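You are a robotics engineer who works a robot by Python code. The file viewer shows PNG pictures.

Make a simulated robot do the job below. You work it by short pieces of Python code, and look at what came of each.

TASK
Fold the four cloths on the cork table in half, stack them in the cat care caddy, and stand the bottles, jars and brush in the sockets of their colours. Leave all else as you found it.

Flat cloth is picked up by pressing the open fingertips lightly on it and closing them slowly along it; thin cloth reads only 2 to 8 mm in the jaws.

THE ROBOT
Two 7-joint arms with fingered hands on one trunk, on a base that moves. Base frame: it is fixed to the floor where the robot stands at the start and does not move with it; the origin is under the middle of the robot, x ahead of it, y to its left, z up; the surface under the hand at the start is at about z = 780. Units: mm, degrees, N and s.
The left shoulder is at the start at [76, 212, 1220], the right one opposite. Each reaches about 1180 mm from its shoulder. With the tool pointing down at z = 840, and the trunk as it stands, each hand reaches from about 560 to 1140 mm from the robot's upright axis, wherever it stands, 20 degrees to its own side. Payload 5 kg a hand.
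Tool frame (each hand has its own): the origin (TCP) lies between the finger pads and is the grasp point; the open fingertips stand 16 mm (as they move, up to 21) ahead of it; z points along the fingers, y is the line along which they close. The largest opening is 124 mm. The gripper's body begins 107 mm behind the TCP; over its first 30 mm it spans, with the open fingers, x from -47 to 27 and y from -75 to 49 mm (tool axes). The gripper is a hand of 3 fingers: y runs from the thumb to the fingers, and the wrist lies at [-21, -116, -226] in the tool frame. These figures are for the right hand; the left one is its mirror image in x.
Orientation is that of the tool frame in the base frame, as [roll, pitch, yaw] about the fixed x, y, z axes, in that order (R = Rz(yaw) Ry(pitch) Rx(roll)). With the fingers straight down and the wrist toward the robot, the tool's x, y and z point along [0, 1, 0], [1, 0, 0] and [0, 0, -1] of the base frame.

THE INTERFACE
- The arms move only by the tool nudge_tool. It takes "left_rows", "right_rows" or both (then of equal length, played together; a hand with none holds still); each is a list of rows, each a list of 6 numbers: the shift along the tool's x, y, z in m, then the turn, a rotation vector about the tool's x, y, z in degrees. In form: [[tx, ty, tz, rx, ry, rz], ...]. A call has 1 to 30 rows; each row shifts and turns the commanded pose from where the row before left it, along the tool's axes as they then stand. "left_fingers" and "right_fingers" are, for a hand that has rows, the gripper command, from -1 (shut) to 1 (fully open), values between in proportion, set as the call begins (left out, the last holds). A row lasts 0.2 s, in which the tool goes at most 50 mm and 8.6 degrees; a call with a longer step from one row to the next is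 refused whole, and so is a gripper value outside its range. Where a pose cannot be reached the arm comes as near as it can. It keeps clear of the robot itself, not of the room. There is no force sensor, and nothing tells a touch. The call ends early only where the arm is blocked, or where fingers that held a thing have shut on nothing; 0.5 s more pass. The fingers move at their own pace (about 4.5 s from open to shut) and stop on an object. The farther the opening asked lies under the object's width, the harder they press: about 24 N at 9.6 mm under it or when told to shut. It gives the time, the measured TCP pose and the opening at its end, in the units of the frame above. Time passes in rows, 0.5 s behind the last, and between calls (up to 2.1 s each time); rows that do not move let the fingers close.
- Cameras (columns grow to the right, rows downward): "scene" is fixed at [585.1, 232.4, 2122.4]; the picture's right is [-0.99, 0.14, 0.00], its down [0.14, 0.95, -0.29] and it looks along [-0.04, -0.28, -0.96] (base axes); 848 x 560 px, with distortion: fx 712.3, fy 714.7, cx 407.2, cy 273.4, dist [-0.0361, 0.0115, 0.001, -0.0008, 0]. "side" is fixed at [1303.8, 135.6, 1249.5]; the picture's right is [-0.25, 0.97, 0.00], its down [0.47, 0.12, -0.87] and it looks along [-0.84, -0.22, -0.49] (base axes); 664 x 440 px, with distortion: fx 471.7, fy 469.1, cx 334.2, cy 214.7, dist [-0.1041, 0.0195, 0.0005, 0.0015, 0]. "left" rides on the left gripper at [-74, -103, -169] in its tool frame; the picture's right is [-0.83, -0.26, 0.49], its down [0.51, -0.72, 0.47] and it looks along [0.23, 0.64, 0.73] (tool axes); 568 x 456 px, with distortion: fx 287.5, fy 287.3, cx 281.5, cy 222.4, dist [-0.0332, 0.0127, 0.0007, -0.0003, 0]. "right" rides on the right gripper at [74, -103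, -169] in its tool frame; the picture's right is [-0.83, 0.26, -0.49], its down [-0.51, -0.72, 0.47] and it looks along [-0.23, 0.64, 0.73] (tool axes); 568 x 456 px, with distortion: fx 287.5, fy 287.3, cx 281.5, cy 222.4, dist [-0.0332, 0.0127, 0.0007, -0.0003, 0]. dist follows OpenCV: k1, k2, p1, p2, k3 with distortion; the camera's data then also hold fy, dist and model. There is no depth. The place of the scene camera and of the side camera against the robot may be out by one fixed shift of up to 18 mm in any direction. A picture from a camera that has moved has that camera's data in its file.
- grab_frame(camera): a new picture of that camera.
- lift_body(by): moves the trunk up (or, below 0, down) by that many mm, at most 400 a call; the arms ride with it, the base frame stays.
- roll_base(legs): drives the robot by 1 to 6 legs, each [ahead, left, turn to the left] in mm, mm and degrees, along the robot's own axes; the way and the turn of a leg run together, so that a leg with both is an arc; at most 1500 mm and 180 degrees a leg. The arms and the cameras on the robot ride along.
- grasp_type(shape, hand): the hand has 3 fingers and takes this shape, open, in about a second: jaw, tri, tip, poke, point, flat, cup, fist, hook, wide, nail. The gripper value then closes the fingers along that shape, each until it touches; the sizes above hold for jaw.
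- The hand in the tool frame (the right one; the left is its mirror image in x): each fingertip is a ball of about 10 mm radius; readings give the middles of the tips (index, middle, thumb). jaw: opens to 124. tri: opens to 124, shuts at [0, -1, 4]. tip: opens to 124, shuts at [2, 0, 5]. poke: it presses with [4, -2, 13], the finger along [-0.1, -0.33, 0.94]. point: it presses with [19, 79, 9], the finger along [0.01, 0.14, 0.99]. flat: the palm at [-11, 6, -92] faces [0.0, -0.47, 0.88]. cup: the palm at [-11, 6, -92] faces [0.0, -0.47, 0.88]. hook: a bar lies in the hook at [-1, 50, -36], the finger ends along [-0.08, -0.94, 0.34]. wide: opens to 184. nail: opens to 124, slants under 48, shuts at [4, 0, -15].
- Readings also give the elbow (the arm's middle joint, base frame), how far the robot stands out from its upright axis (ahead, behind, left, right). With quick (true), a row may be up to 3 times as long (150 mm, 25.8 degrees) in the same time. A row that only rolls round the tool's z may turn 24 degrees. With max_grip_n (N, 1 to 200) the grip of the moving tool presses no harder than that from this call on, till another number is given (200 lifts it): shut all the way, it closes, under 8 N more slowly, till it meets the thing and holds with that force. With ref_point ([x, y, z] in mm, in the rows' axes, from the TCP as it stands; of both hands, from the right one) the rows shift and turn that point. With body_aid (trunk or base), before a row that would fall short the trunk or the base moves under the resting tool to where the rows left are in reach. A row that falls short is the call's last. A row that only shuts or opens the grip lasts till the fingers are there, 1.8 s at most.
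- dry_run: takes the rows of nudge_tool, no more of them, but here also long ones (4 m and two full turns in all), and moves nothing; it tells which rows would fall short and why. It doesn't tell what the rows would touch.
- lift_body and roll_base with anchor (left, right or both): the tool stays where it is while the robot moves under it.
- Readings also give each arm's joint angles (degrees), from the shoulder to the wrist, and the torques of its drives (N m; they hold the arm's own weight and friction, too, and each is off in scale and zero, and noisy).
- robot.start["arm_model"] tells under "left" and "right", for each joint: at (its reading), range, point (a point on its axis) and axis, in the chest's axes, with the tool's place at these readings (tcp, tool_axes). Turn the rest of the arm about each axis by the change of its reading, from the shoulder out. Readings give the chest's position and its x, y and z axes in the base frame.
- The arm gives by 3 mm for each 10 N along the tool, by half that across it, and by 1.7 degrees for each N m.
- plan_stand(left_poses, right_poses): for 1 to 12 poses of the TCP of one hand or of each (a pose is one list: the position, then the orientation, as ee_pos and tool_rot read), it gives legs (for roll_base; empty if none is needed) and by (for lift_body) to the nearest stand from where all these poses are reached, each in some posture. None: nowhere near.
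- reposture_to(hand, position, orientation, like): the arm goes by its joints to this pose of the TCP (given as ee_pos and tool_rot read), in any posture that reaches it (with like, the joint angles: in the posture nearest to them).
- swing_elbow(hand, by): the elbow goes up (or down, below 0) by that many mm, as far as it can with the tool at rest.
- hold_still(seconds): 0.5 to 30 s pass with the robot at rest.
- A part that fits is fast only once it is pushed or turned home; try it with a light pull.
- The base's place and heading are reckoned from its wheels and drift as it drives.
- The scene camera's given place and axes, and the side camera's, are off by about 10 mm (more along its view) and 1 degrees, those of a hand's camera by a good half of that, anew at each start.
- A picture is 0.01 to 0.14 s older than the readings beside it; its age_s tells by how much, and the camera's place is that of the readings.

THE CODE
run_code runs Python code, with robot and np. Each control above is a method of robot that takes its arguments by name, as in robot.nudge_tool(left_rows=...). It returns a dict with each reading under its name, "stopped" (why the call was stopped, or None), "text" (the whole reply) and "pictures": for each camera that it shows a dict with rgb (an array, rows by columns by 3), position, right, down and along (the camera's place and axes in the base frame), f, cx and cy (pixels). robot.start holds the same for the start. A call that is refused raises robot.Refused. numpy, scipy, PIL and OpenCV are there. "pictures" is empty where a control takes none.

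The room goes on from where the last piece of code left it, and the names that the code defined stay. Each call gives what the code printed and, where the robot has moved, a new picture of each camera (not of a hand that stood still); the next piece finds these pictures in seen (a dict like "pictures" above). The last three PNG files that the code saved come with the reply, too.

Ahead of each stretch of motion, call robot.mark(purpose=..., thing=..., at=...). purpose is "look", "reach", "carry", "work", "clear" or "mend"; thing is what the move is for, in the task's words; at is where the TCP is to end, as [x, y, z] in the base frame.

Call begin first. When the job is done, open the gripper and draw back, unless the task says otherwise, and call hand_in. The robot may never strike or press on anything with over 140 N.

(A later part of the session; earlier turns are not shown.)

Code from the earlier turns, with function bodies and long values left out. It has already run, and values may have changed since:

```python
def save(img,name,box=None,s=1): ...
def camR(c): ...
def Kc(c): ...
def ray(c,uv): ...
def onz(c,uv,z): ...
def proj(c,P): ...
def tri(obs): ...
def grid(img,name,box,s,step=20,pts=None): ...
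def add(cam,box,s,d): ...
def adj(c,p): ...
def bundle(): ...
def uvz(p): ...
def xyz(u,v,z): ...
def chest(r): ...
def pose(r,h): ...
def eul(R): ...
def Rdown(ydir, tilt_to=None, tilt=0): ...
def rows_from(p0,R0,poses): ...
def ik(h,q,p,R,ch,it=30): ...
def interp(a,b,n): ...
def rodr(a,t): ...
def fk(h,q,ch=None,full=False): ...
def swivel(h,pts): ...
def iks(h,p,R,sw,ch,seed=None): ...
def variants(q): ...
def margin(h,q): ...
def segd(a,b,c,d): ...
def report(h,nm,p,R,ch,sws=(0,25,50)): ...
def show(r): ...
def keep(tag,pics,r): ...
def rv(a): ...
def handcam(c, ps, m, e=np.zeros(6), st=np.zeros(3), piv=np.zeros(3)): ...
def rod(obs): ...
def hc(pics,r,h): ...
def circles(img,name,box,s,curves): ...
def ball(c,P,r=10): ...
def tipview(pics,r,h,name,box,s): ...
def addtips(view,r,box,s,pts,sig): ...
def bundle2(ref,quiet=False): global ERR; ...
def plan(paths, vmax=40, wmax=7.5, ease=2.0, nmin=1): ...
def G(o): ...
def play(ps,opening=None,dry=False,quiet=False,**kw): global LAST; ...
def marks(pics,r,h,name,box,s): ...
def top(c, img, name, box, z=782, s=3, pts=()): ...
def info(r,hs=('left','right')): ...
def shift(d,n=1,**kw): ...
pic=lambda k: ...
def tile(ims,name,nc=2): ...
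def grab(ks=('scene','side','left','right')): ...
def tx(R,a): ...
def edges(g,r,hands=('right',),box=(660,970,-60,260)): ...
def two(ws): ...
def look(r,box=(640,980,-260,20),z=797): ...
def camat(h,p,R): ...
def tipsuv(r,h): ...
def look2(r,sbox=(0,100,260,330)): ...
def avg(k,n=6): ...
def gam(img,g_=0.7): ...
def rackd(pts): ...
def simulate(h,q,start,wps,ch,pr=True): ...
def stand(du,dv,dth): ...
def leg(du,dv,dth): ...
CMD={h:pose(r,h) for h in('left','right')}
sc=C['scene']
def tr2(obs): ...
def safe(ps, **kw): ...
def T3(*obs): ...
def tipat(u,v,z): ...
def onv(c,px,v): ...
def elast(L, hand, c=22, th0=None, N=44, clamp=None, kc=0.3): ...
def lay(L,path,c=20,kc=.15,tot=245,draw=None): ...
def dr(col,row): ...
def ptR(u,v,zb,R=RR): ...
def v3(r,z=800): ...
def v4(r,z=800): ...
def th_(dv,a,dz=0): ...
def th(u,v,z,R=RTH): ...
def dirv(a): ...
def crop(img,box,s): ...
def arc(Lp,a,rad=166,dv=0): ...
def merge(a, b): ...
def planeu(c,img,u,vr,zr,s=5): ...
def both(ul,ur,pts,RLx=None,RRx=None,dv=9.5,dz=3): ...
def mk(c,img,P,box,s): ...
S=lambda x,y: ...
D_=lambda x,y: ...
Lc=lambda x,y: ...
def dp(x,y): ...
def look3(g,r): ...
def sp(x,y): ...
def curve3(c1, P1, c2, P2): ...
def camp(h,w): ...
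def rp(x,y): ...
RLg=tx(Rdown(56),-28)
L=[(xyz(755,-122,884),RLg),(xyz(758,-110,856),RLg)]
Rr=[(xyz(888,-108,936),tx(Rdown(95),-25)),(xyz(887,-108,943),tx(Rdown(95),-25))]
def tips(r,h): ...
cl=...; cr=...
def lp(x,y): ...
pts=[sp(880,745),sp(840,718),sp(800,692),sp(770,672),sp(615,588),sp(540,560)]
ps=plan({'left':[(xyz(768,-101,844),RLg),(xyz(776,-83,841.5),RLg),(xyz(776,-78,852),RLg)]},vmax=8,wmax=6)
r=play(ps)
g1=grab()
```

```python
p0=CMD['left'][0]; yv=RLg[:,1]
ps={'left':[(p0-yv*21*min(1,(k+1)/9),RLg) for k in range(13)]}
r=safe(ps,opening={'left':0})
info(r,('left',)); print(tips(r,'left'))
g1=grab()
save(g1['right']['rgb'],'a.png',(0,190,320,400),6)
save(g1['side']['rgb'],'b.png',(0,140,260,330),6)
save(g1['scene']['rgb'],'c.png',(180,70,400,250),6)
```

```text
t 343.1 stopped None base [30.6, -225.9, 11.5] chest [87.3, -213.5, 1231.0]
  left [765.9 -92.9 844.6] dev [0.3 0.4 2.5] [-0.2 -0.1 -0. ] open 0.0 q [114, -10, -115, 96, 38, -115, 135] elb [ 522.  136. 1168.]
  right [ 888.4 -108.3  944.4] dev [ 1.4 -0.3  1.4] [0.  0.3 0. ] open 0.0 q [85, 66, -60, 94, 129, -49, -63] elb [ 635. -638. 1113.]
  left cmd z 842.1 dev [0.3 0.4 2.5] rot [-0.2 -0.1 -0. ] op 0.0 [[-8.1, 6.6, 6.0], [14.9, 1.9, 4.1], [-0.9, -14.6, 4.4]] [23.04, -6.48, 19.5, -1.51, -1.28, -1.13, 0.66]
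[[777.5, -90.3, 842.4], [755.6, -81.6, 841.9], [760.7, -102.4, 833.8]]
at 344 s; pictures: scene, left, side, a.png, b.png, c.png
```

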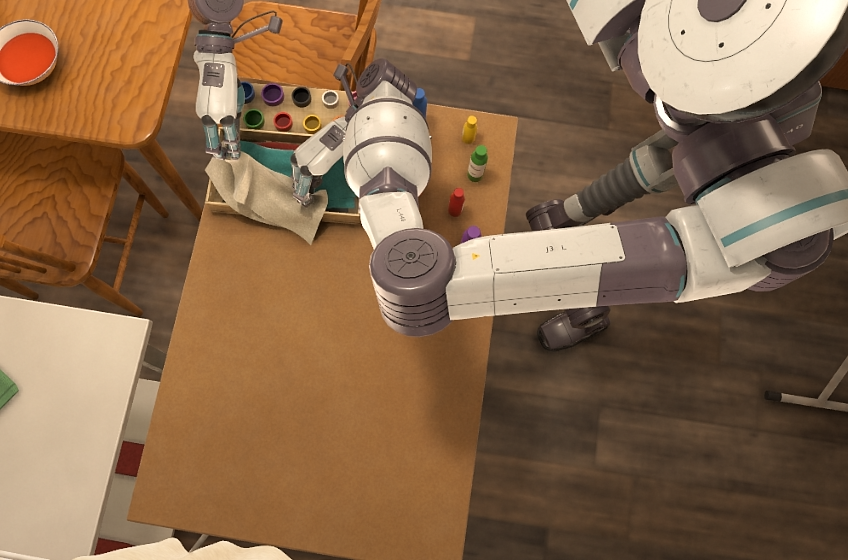

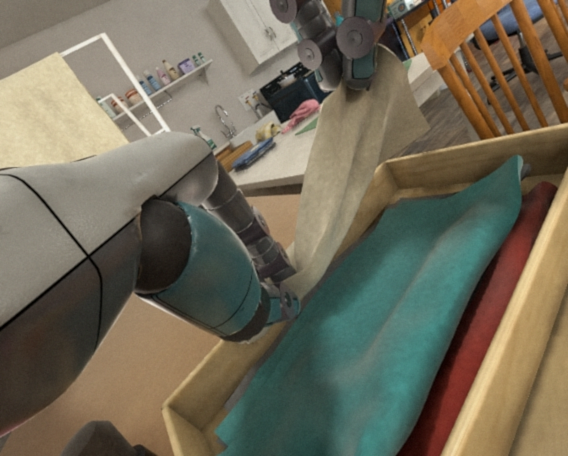

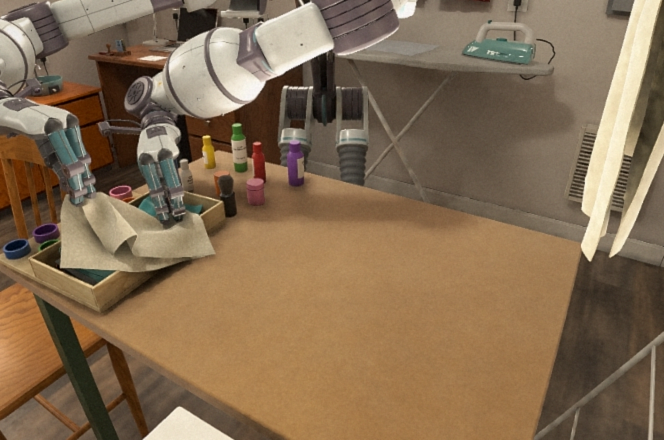

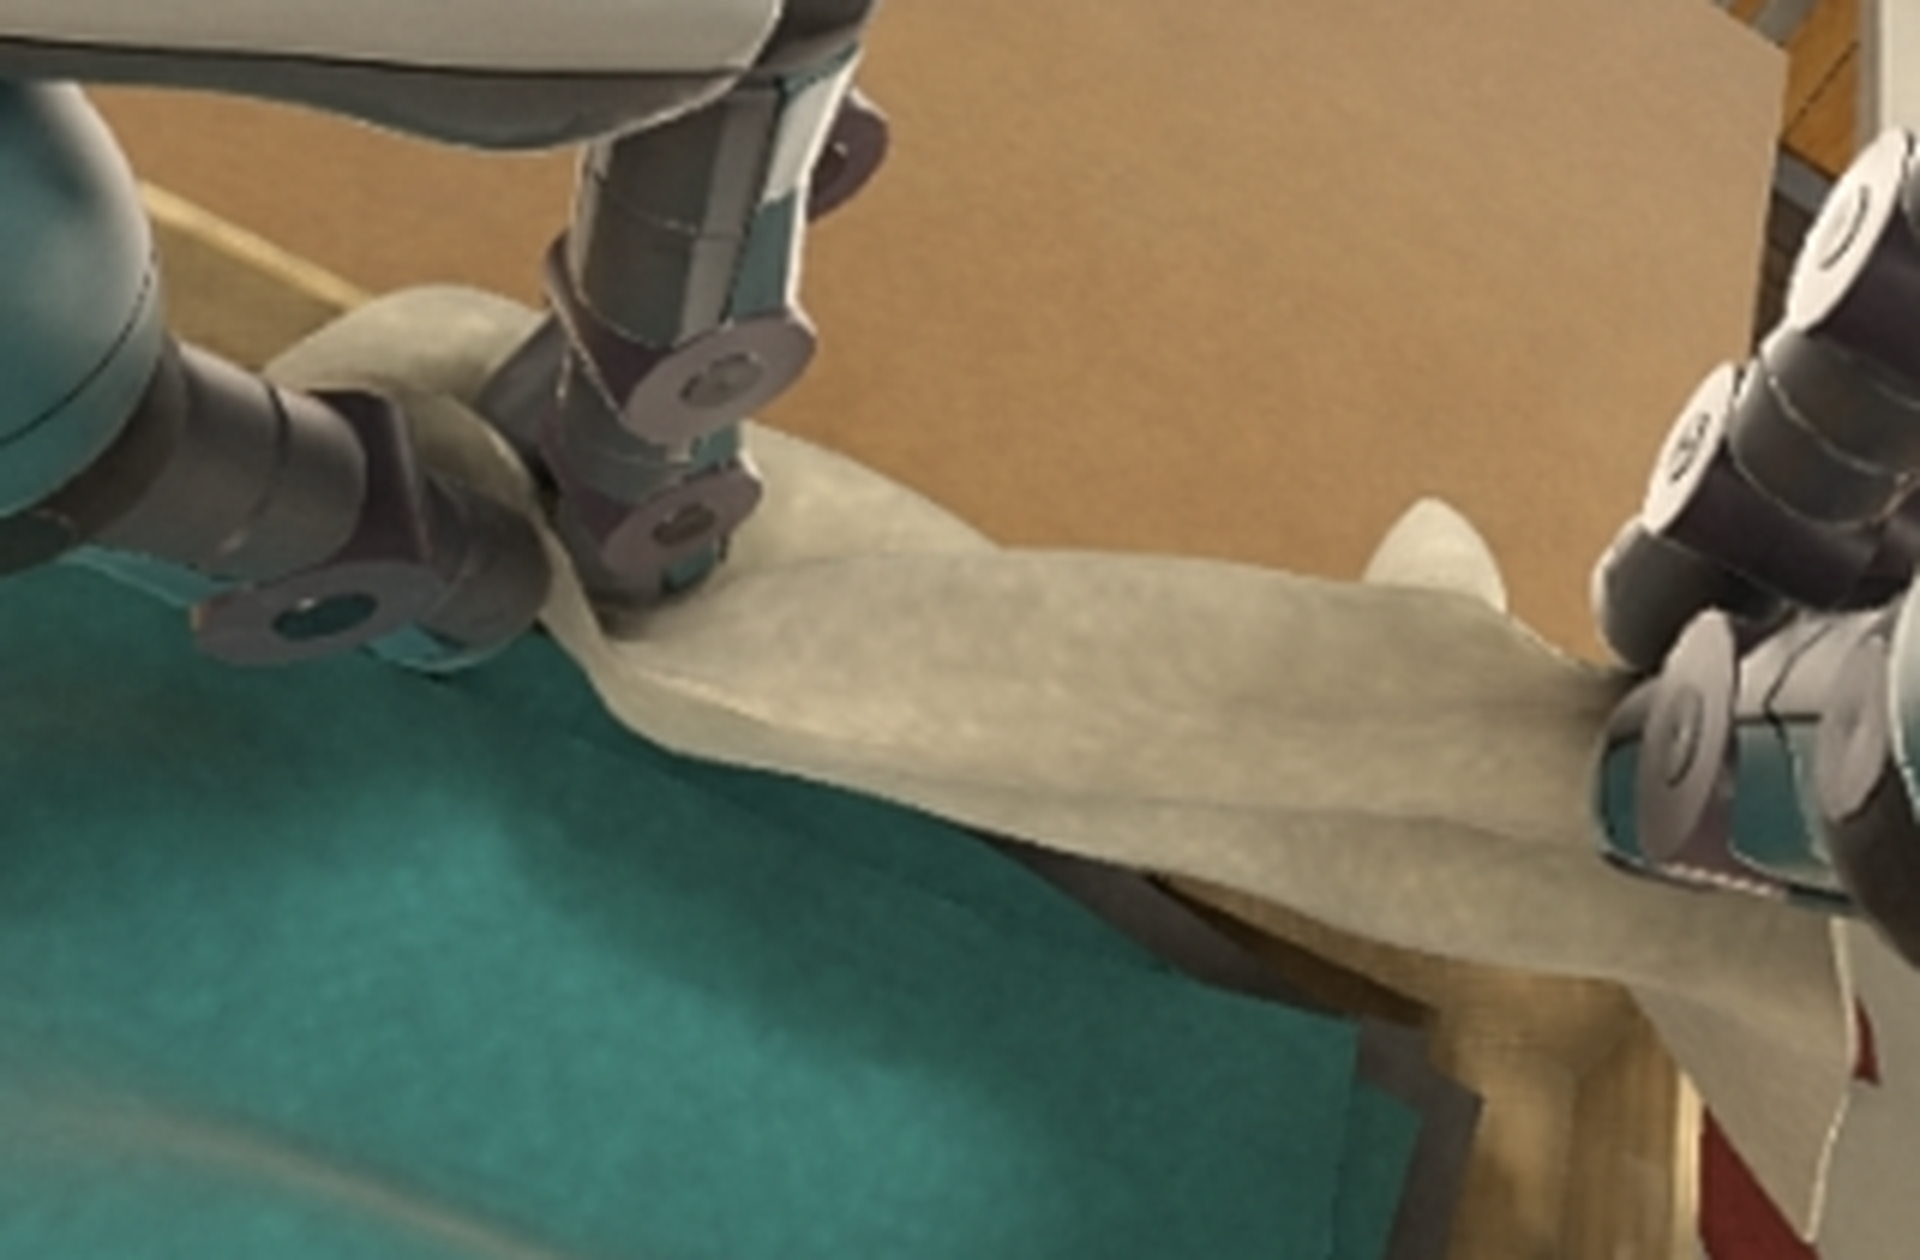

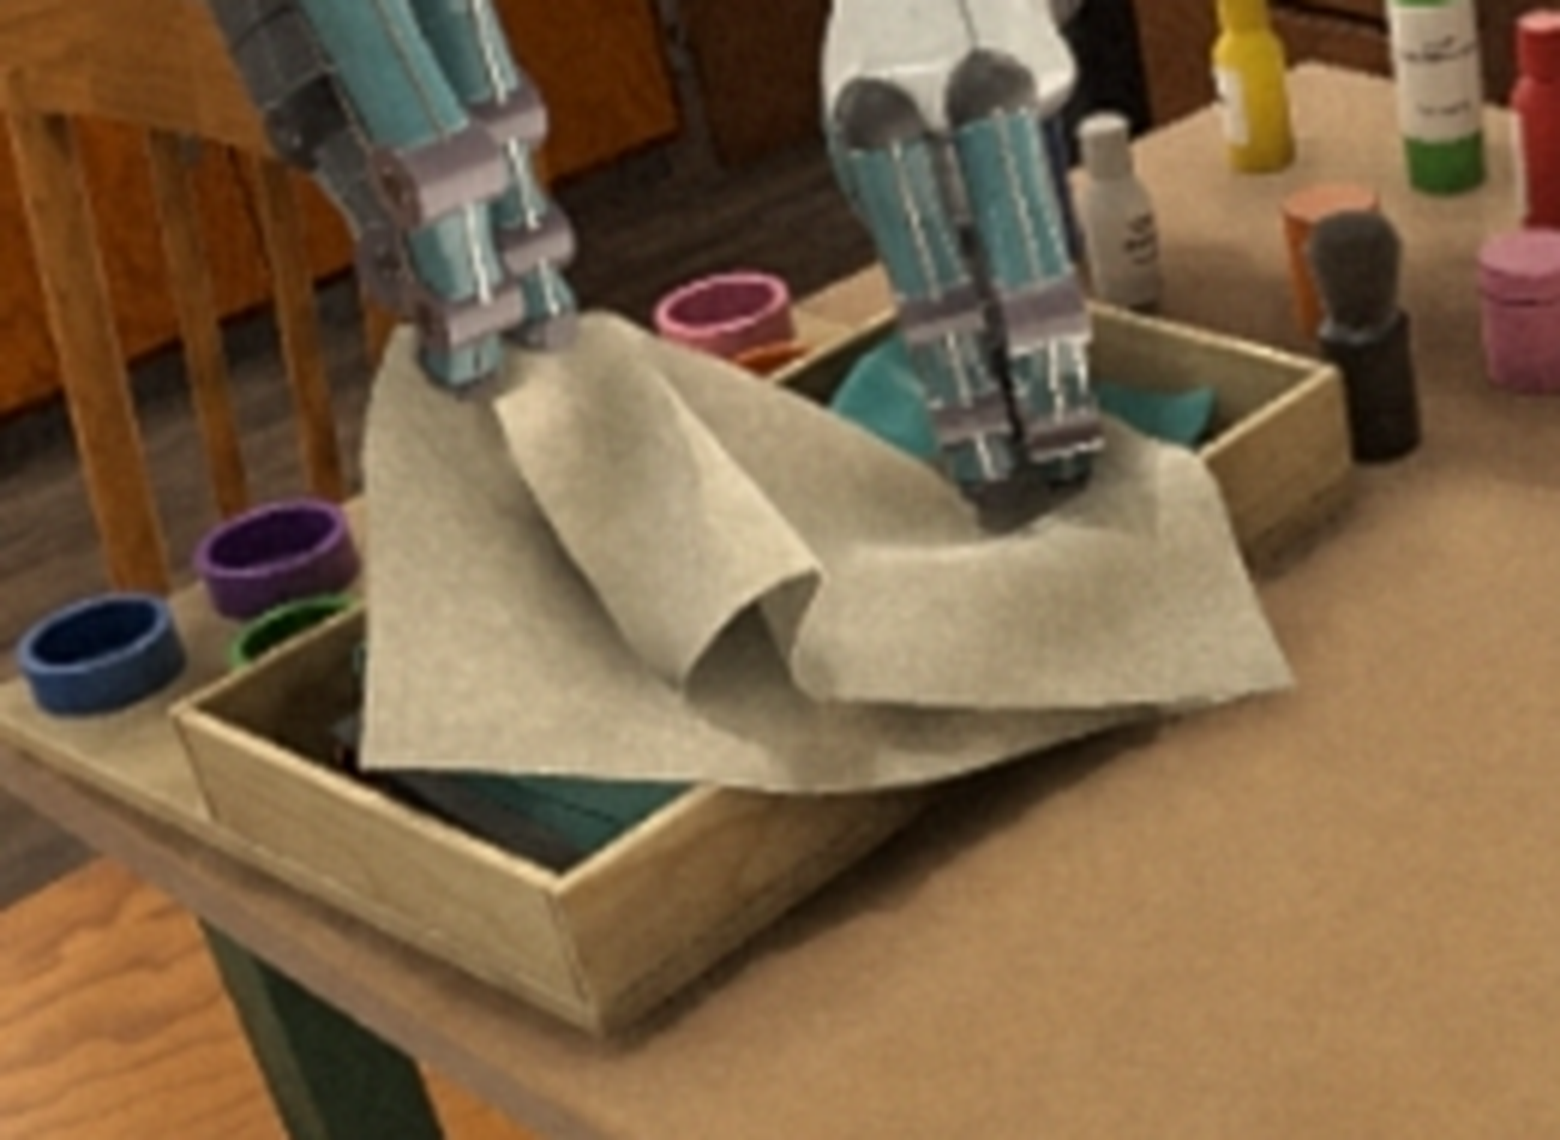

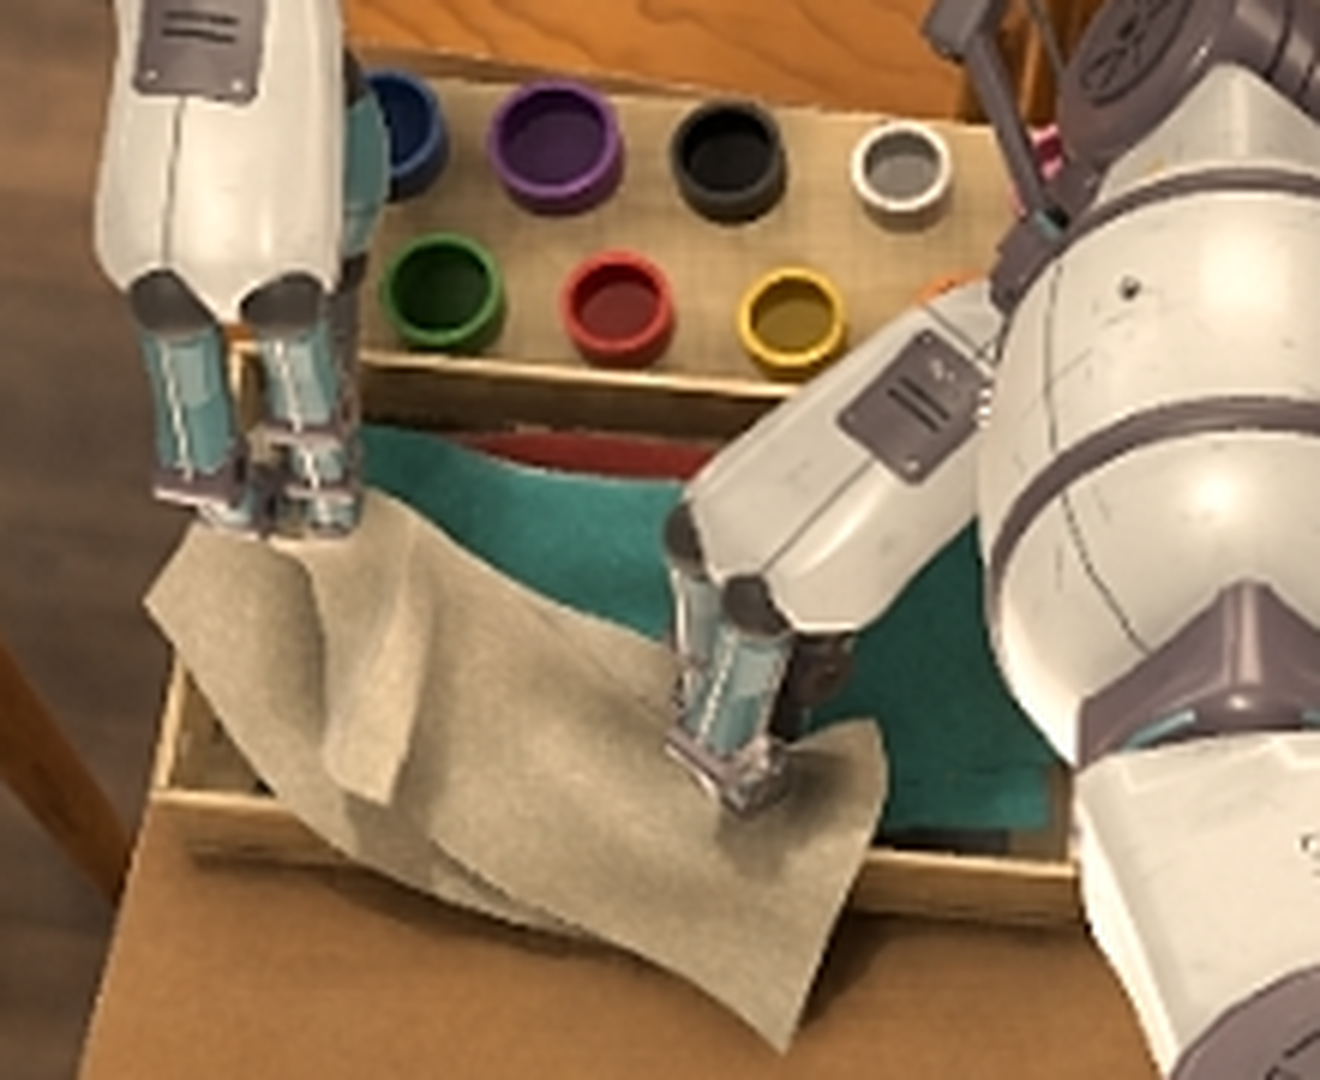

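```python
L=[(xyz(756,-116,860),tx(Rdown(58),-24)),(xyz(741,-154,860),tx(Rdown(60),-18)),(xyz(733,-182,853),tx(Rdown(62),-14))]
Rr=[(xyz(891,-111,922),tx(Rdown(97),-25)),(xyz(889,-127,884),tx(Rdown(99),-25)),(xyz(883,-142,856),tx(Rdown(100),-24))]
ps=plan({'left':L,'right':Rr},vmax=11,wmax=6)
for a,b in list(zip(ps['left'],ps['right']))[::2]: print(uvz(camp('left',a)).round(),uvz(camp('right',b)).round(),np.linalg.norm(camp('left',a)-camp('right',b)).round(),'span',np.linalg.norm(a[0]-b[0]).round())
if play(ps,dry=True):
    robot.mark(purpose='carry',thing='cream cloth',at=xyz(733,-182,853).tolist())
    r=safe(ps)
    g=grab(); look3(g,r); info(r)
```

```text
[ 732. -277.  946.] [ 829. -279. 1051.] 143.0 span 157.0
[ 732. -287.  965.] [ 835. -281. 1040.] 127.0 span 150.0
[ 732. -301.  977.] [ 839. -287. 1022.] 117.0 span 149.0
[ 730. -315.  985.] [ 841. -297. 1002.] 114.0 span 151.0
[ 730. -328.  992.] [ 841. -306.  984.] 113.0 span 154.0
[ 732. -340.  992.] [ 839. -314.  970.] 112.0 span 155.0
dry 12 every row is in reach
t 347.0 stopped None base [30.6, -225.9, 11.5] chest [86.8, -213.7, 1232.3]
  left [ 733.3 -181.   854.7] dev [0.3 1.  1.7] [ 0.1  0.  -0. ] open 0.0 q [113, -15, -107, 92, 52, -115, 139] elb [ 531.   95. 1166.]
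  right [ 883.2 -142.5  857.8] dev [ 0.2 -0.5  1.8] [-0.1  0.4  0.1] open 0.0 q [77, 65, -59, 89, 133, -53, -76] elb [ 625. -638. 1084.]
  left cmd z 853.0 dev [0.3 1.  1.7] rot [ 0.1  0.  -0. ] op 0.0 [[-8.8, 6.4, 6.5], [16.3, 2.3, 4.1], [-0.6, -12.0, 4.5]] [22.75, -9.84, 21.39, -0.73, -0.68, -0.82, 0.66]
  right cmd z 856.0 dev [ 0.2 -0.5  1.8] rot [-0.1  0.4  0.1] op 0.0 [[7.6, 2.6, 5.6], [-17.0, 0.7, 5.0], [-1.6, -14.6, 6.1]] [28.08, 19.9, 17.05, 6.04, 1.28, 0.9, 0.13]
at 347 s; pictures: scene, right, left, side, a.png, b.png, c.png
```

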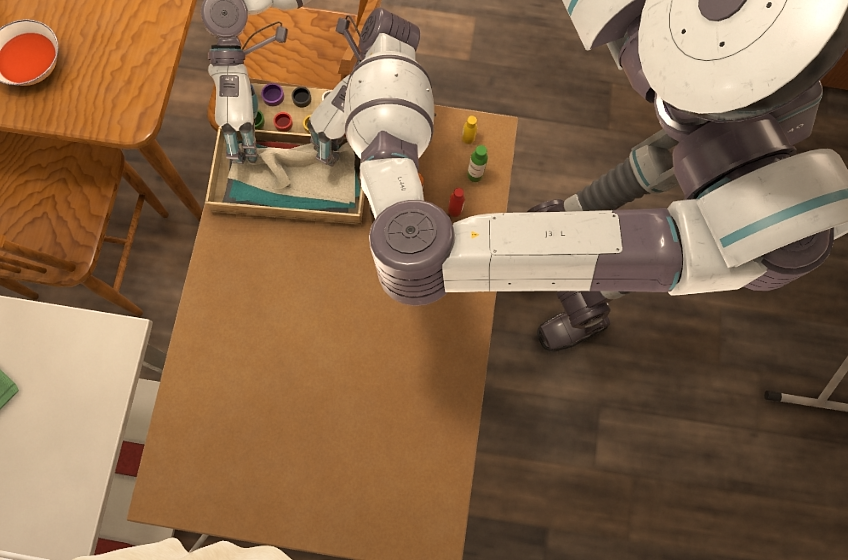

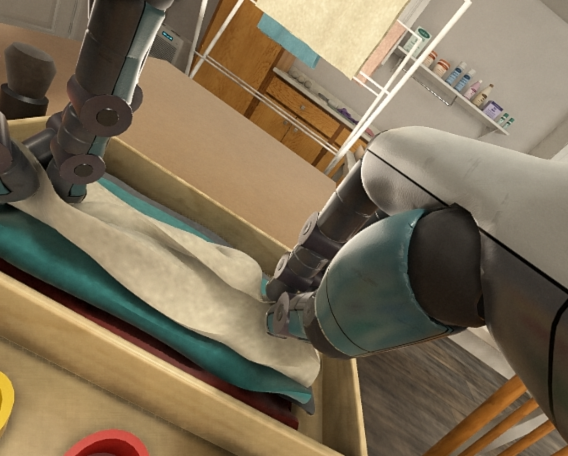

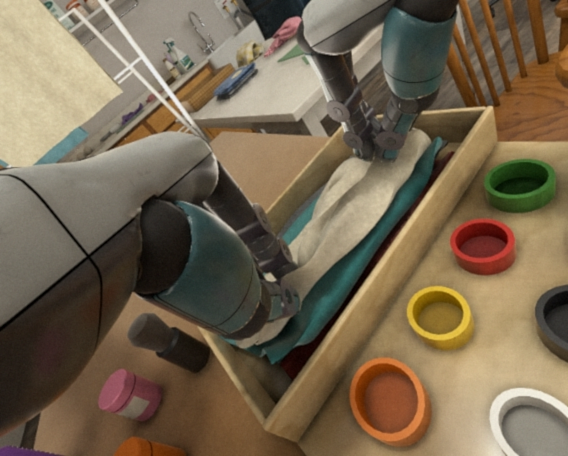

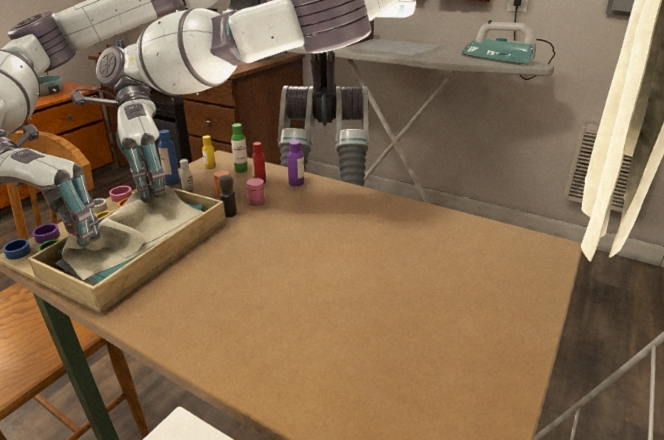

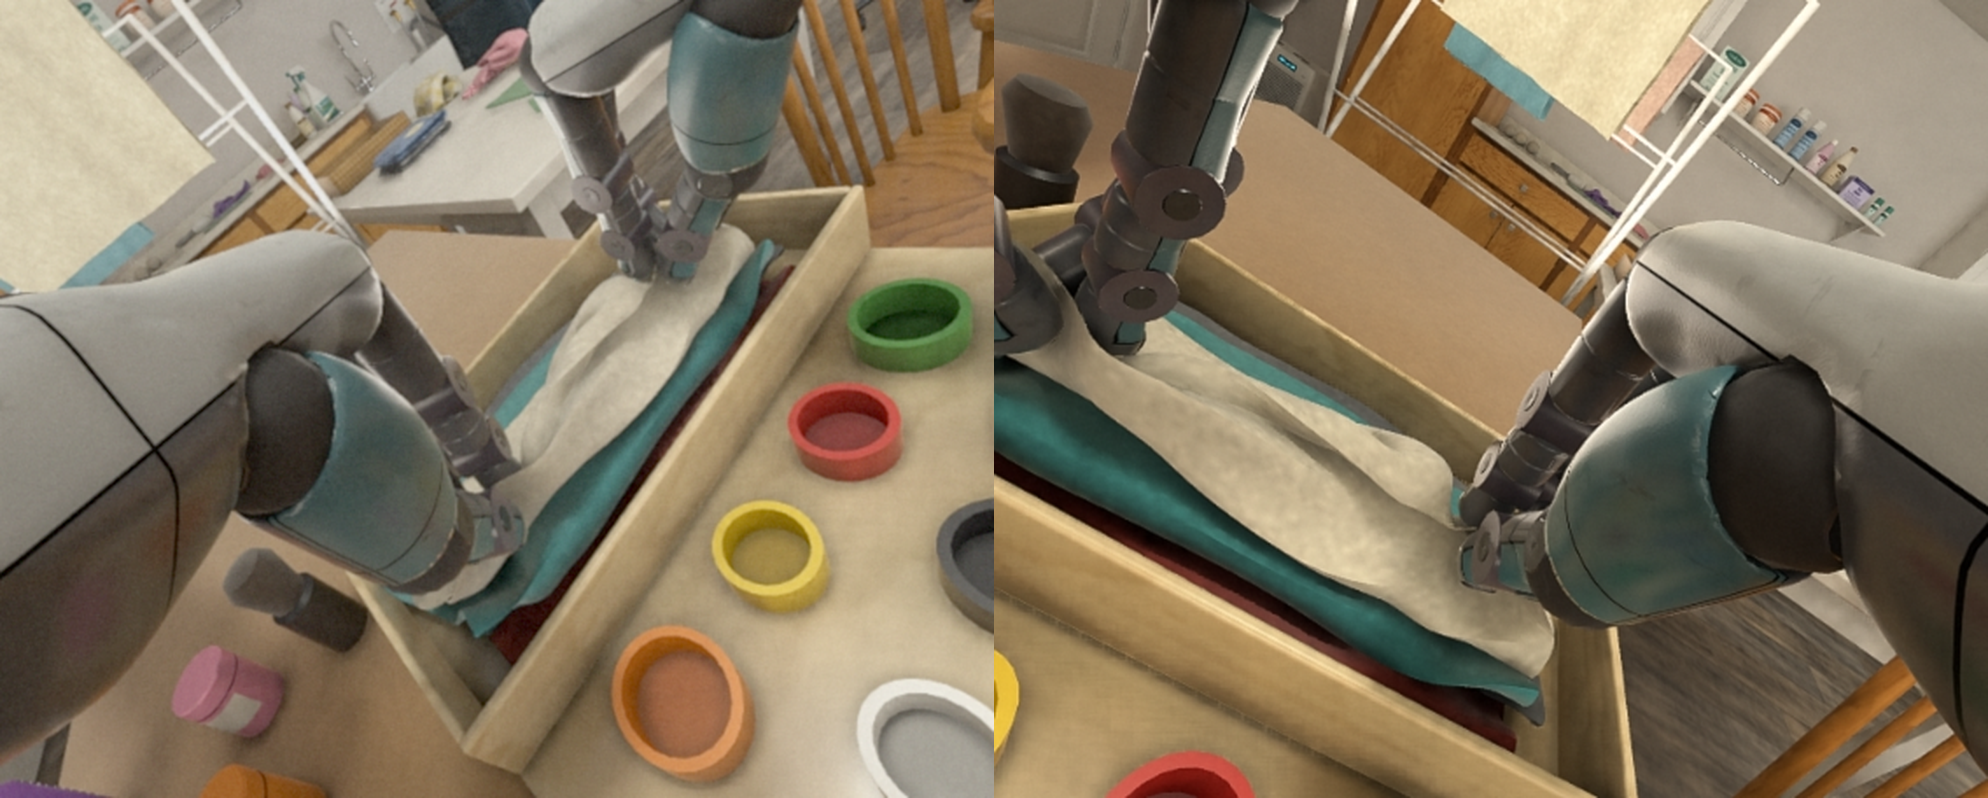

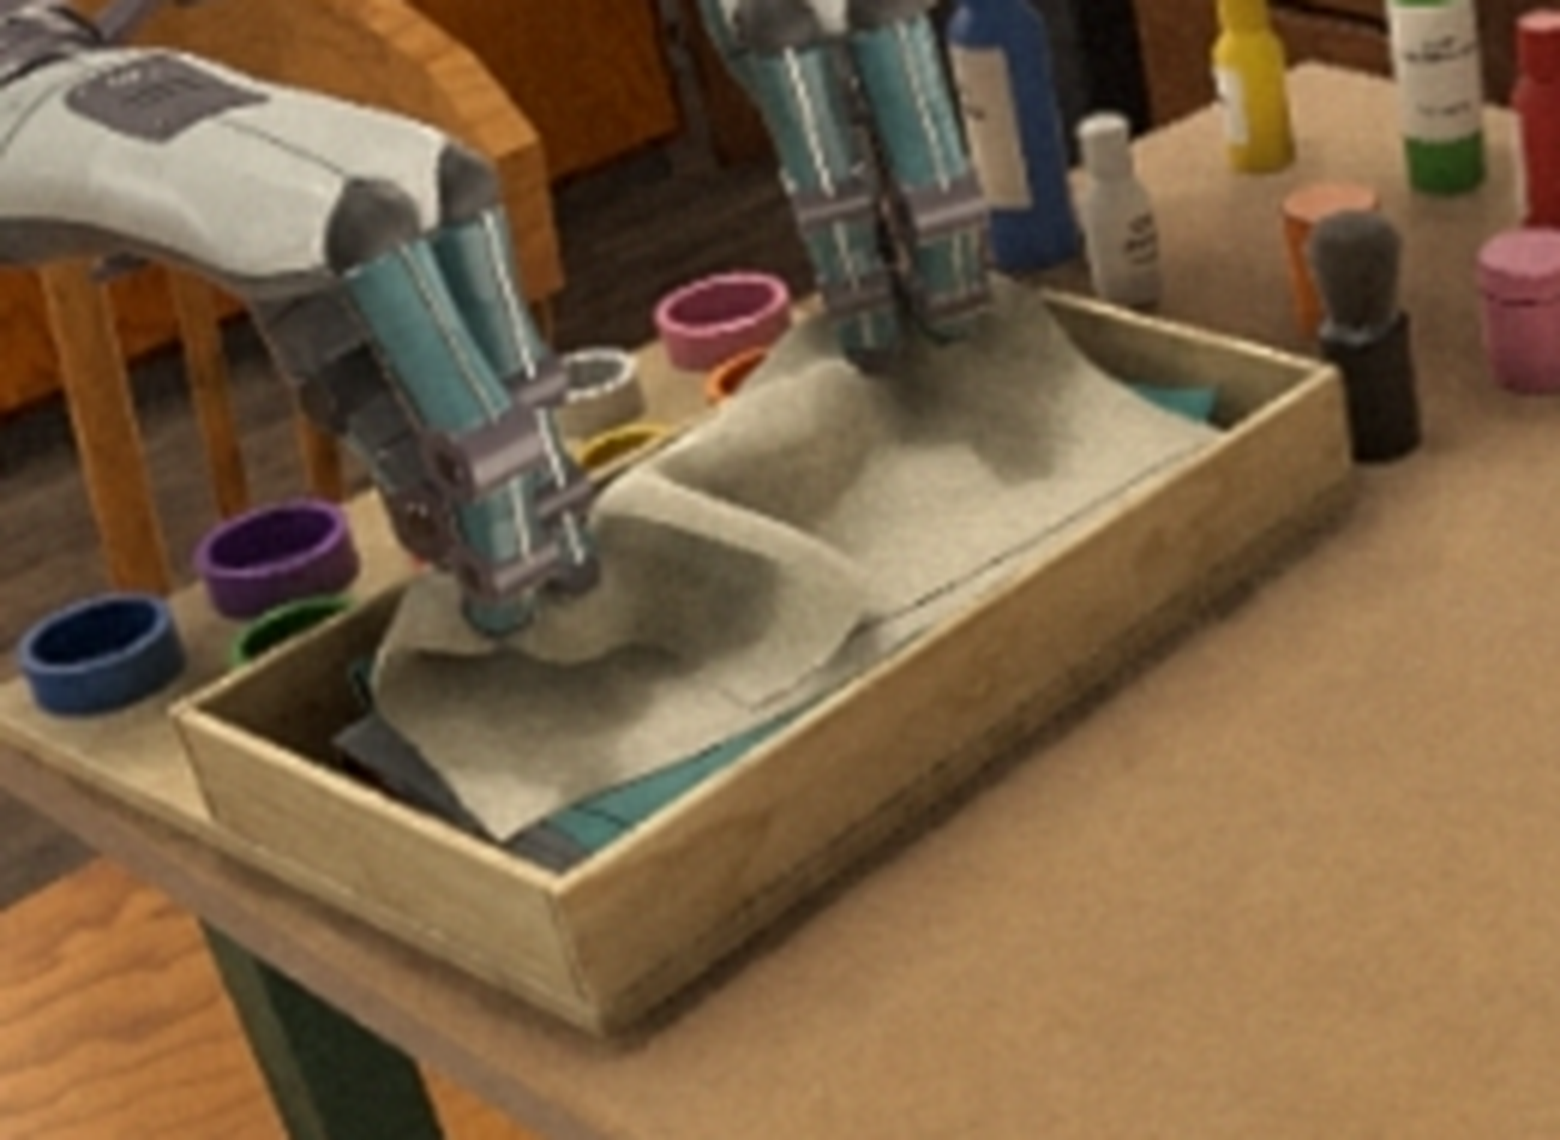

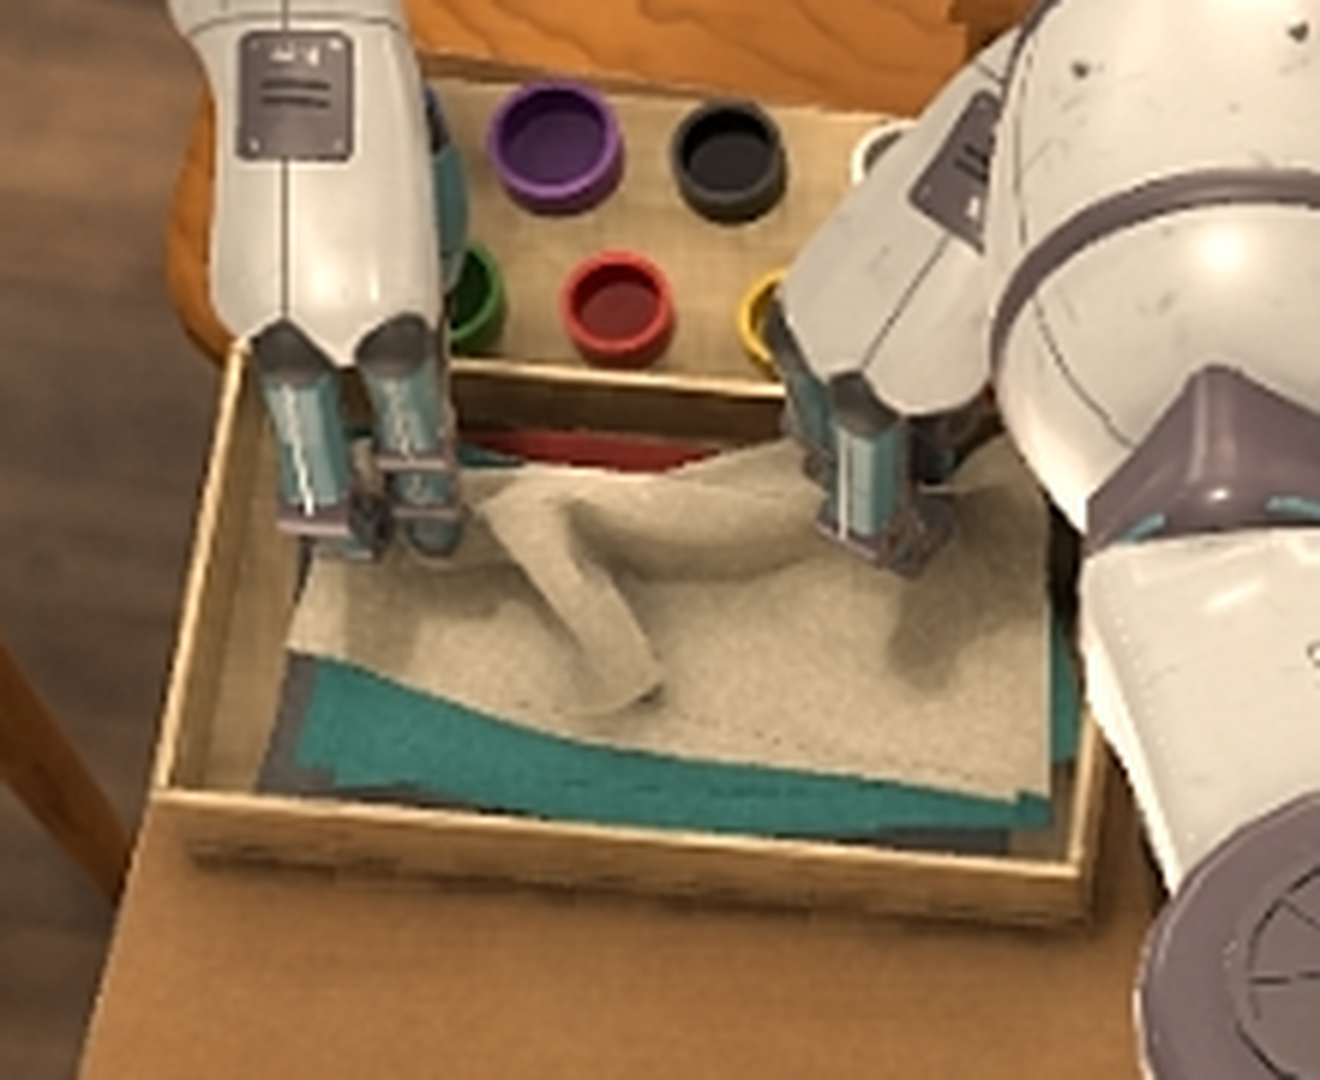

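```python
robot.mark(purpose='clear',thing='cream cloth',at=xyz(872,-125,892).tolist())
Rq=tx(Rdown(100),-24)
p0=CMD['right'][0]
a=[(p0+xyz(1,-3,3)*min(1,(k+1)/4),Rq) for k in range(5)]
old=CMD['right']; CMD['right']=a[-1]
b=plan({'right':[(xyz(884,-150,880),Rq),(xyz(872,-125,895),Rq)]},vmax=14)['right']; CMD['right']=old
r=safe({'right':a+b},opening={'right':22})
ga={k:avg(k,4) for k in ('scene','side','left','right')}
cr=hc(ga,r,'right'); cl=hc(ga,r,'left')
look3(ga,r)
```

```text
t 349.5 stopped None base [30.6, -225.9, 11.5] chest [86.9, -213.7, 1231.9]
  left [ 732.7 -181.3  854.8] dev [-0.3  0.7  1.8] [ 0.1 -0.   0.2] open 0.0 q [113, -14, -107, 93, 52, -115, 139] elb [ 531.   95. 1166.]
  right [ 873.1 -125.7  896.8] dev [ 1.1 -0.7  1.8] [-0.   0.3  0.1] open 22.8 q [81, 66, -60, 92, 131, -52, -71] elb [ 629. -639. 1098.]
at 350 s; pictures: scene, right, side, a.png, b.png, c.png
```

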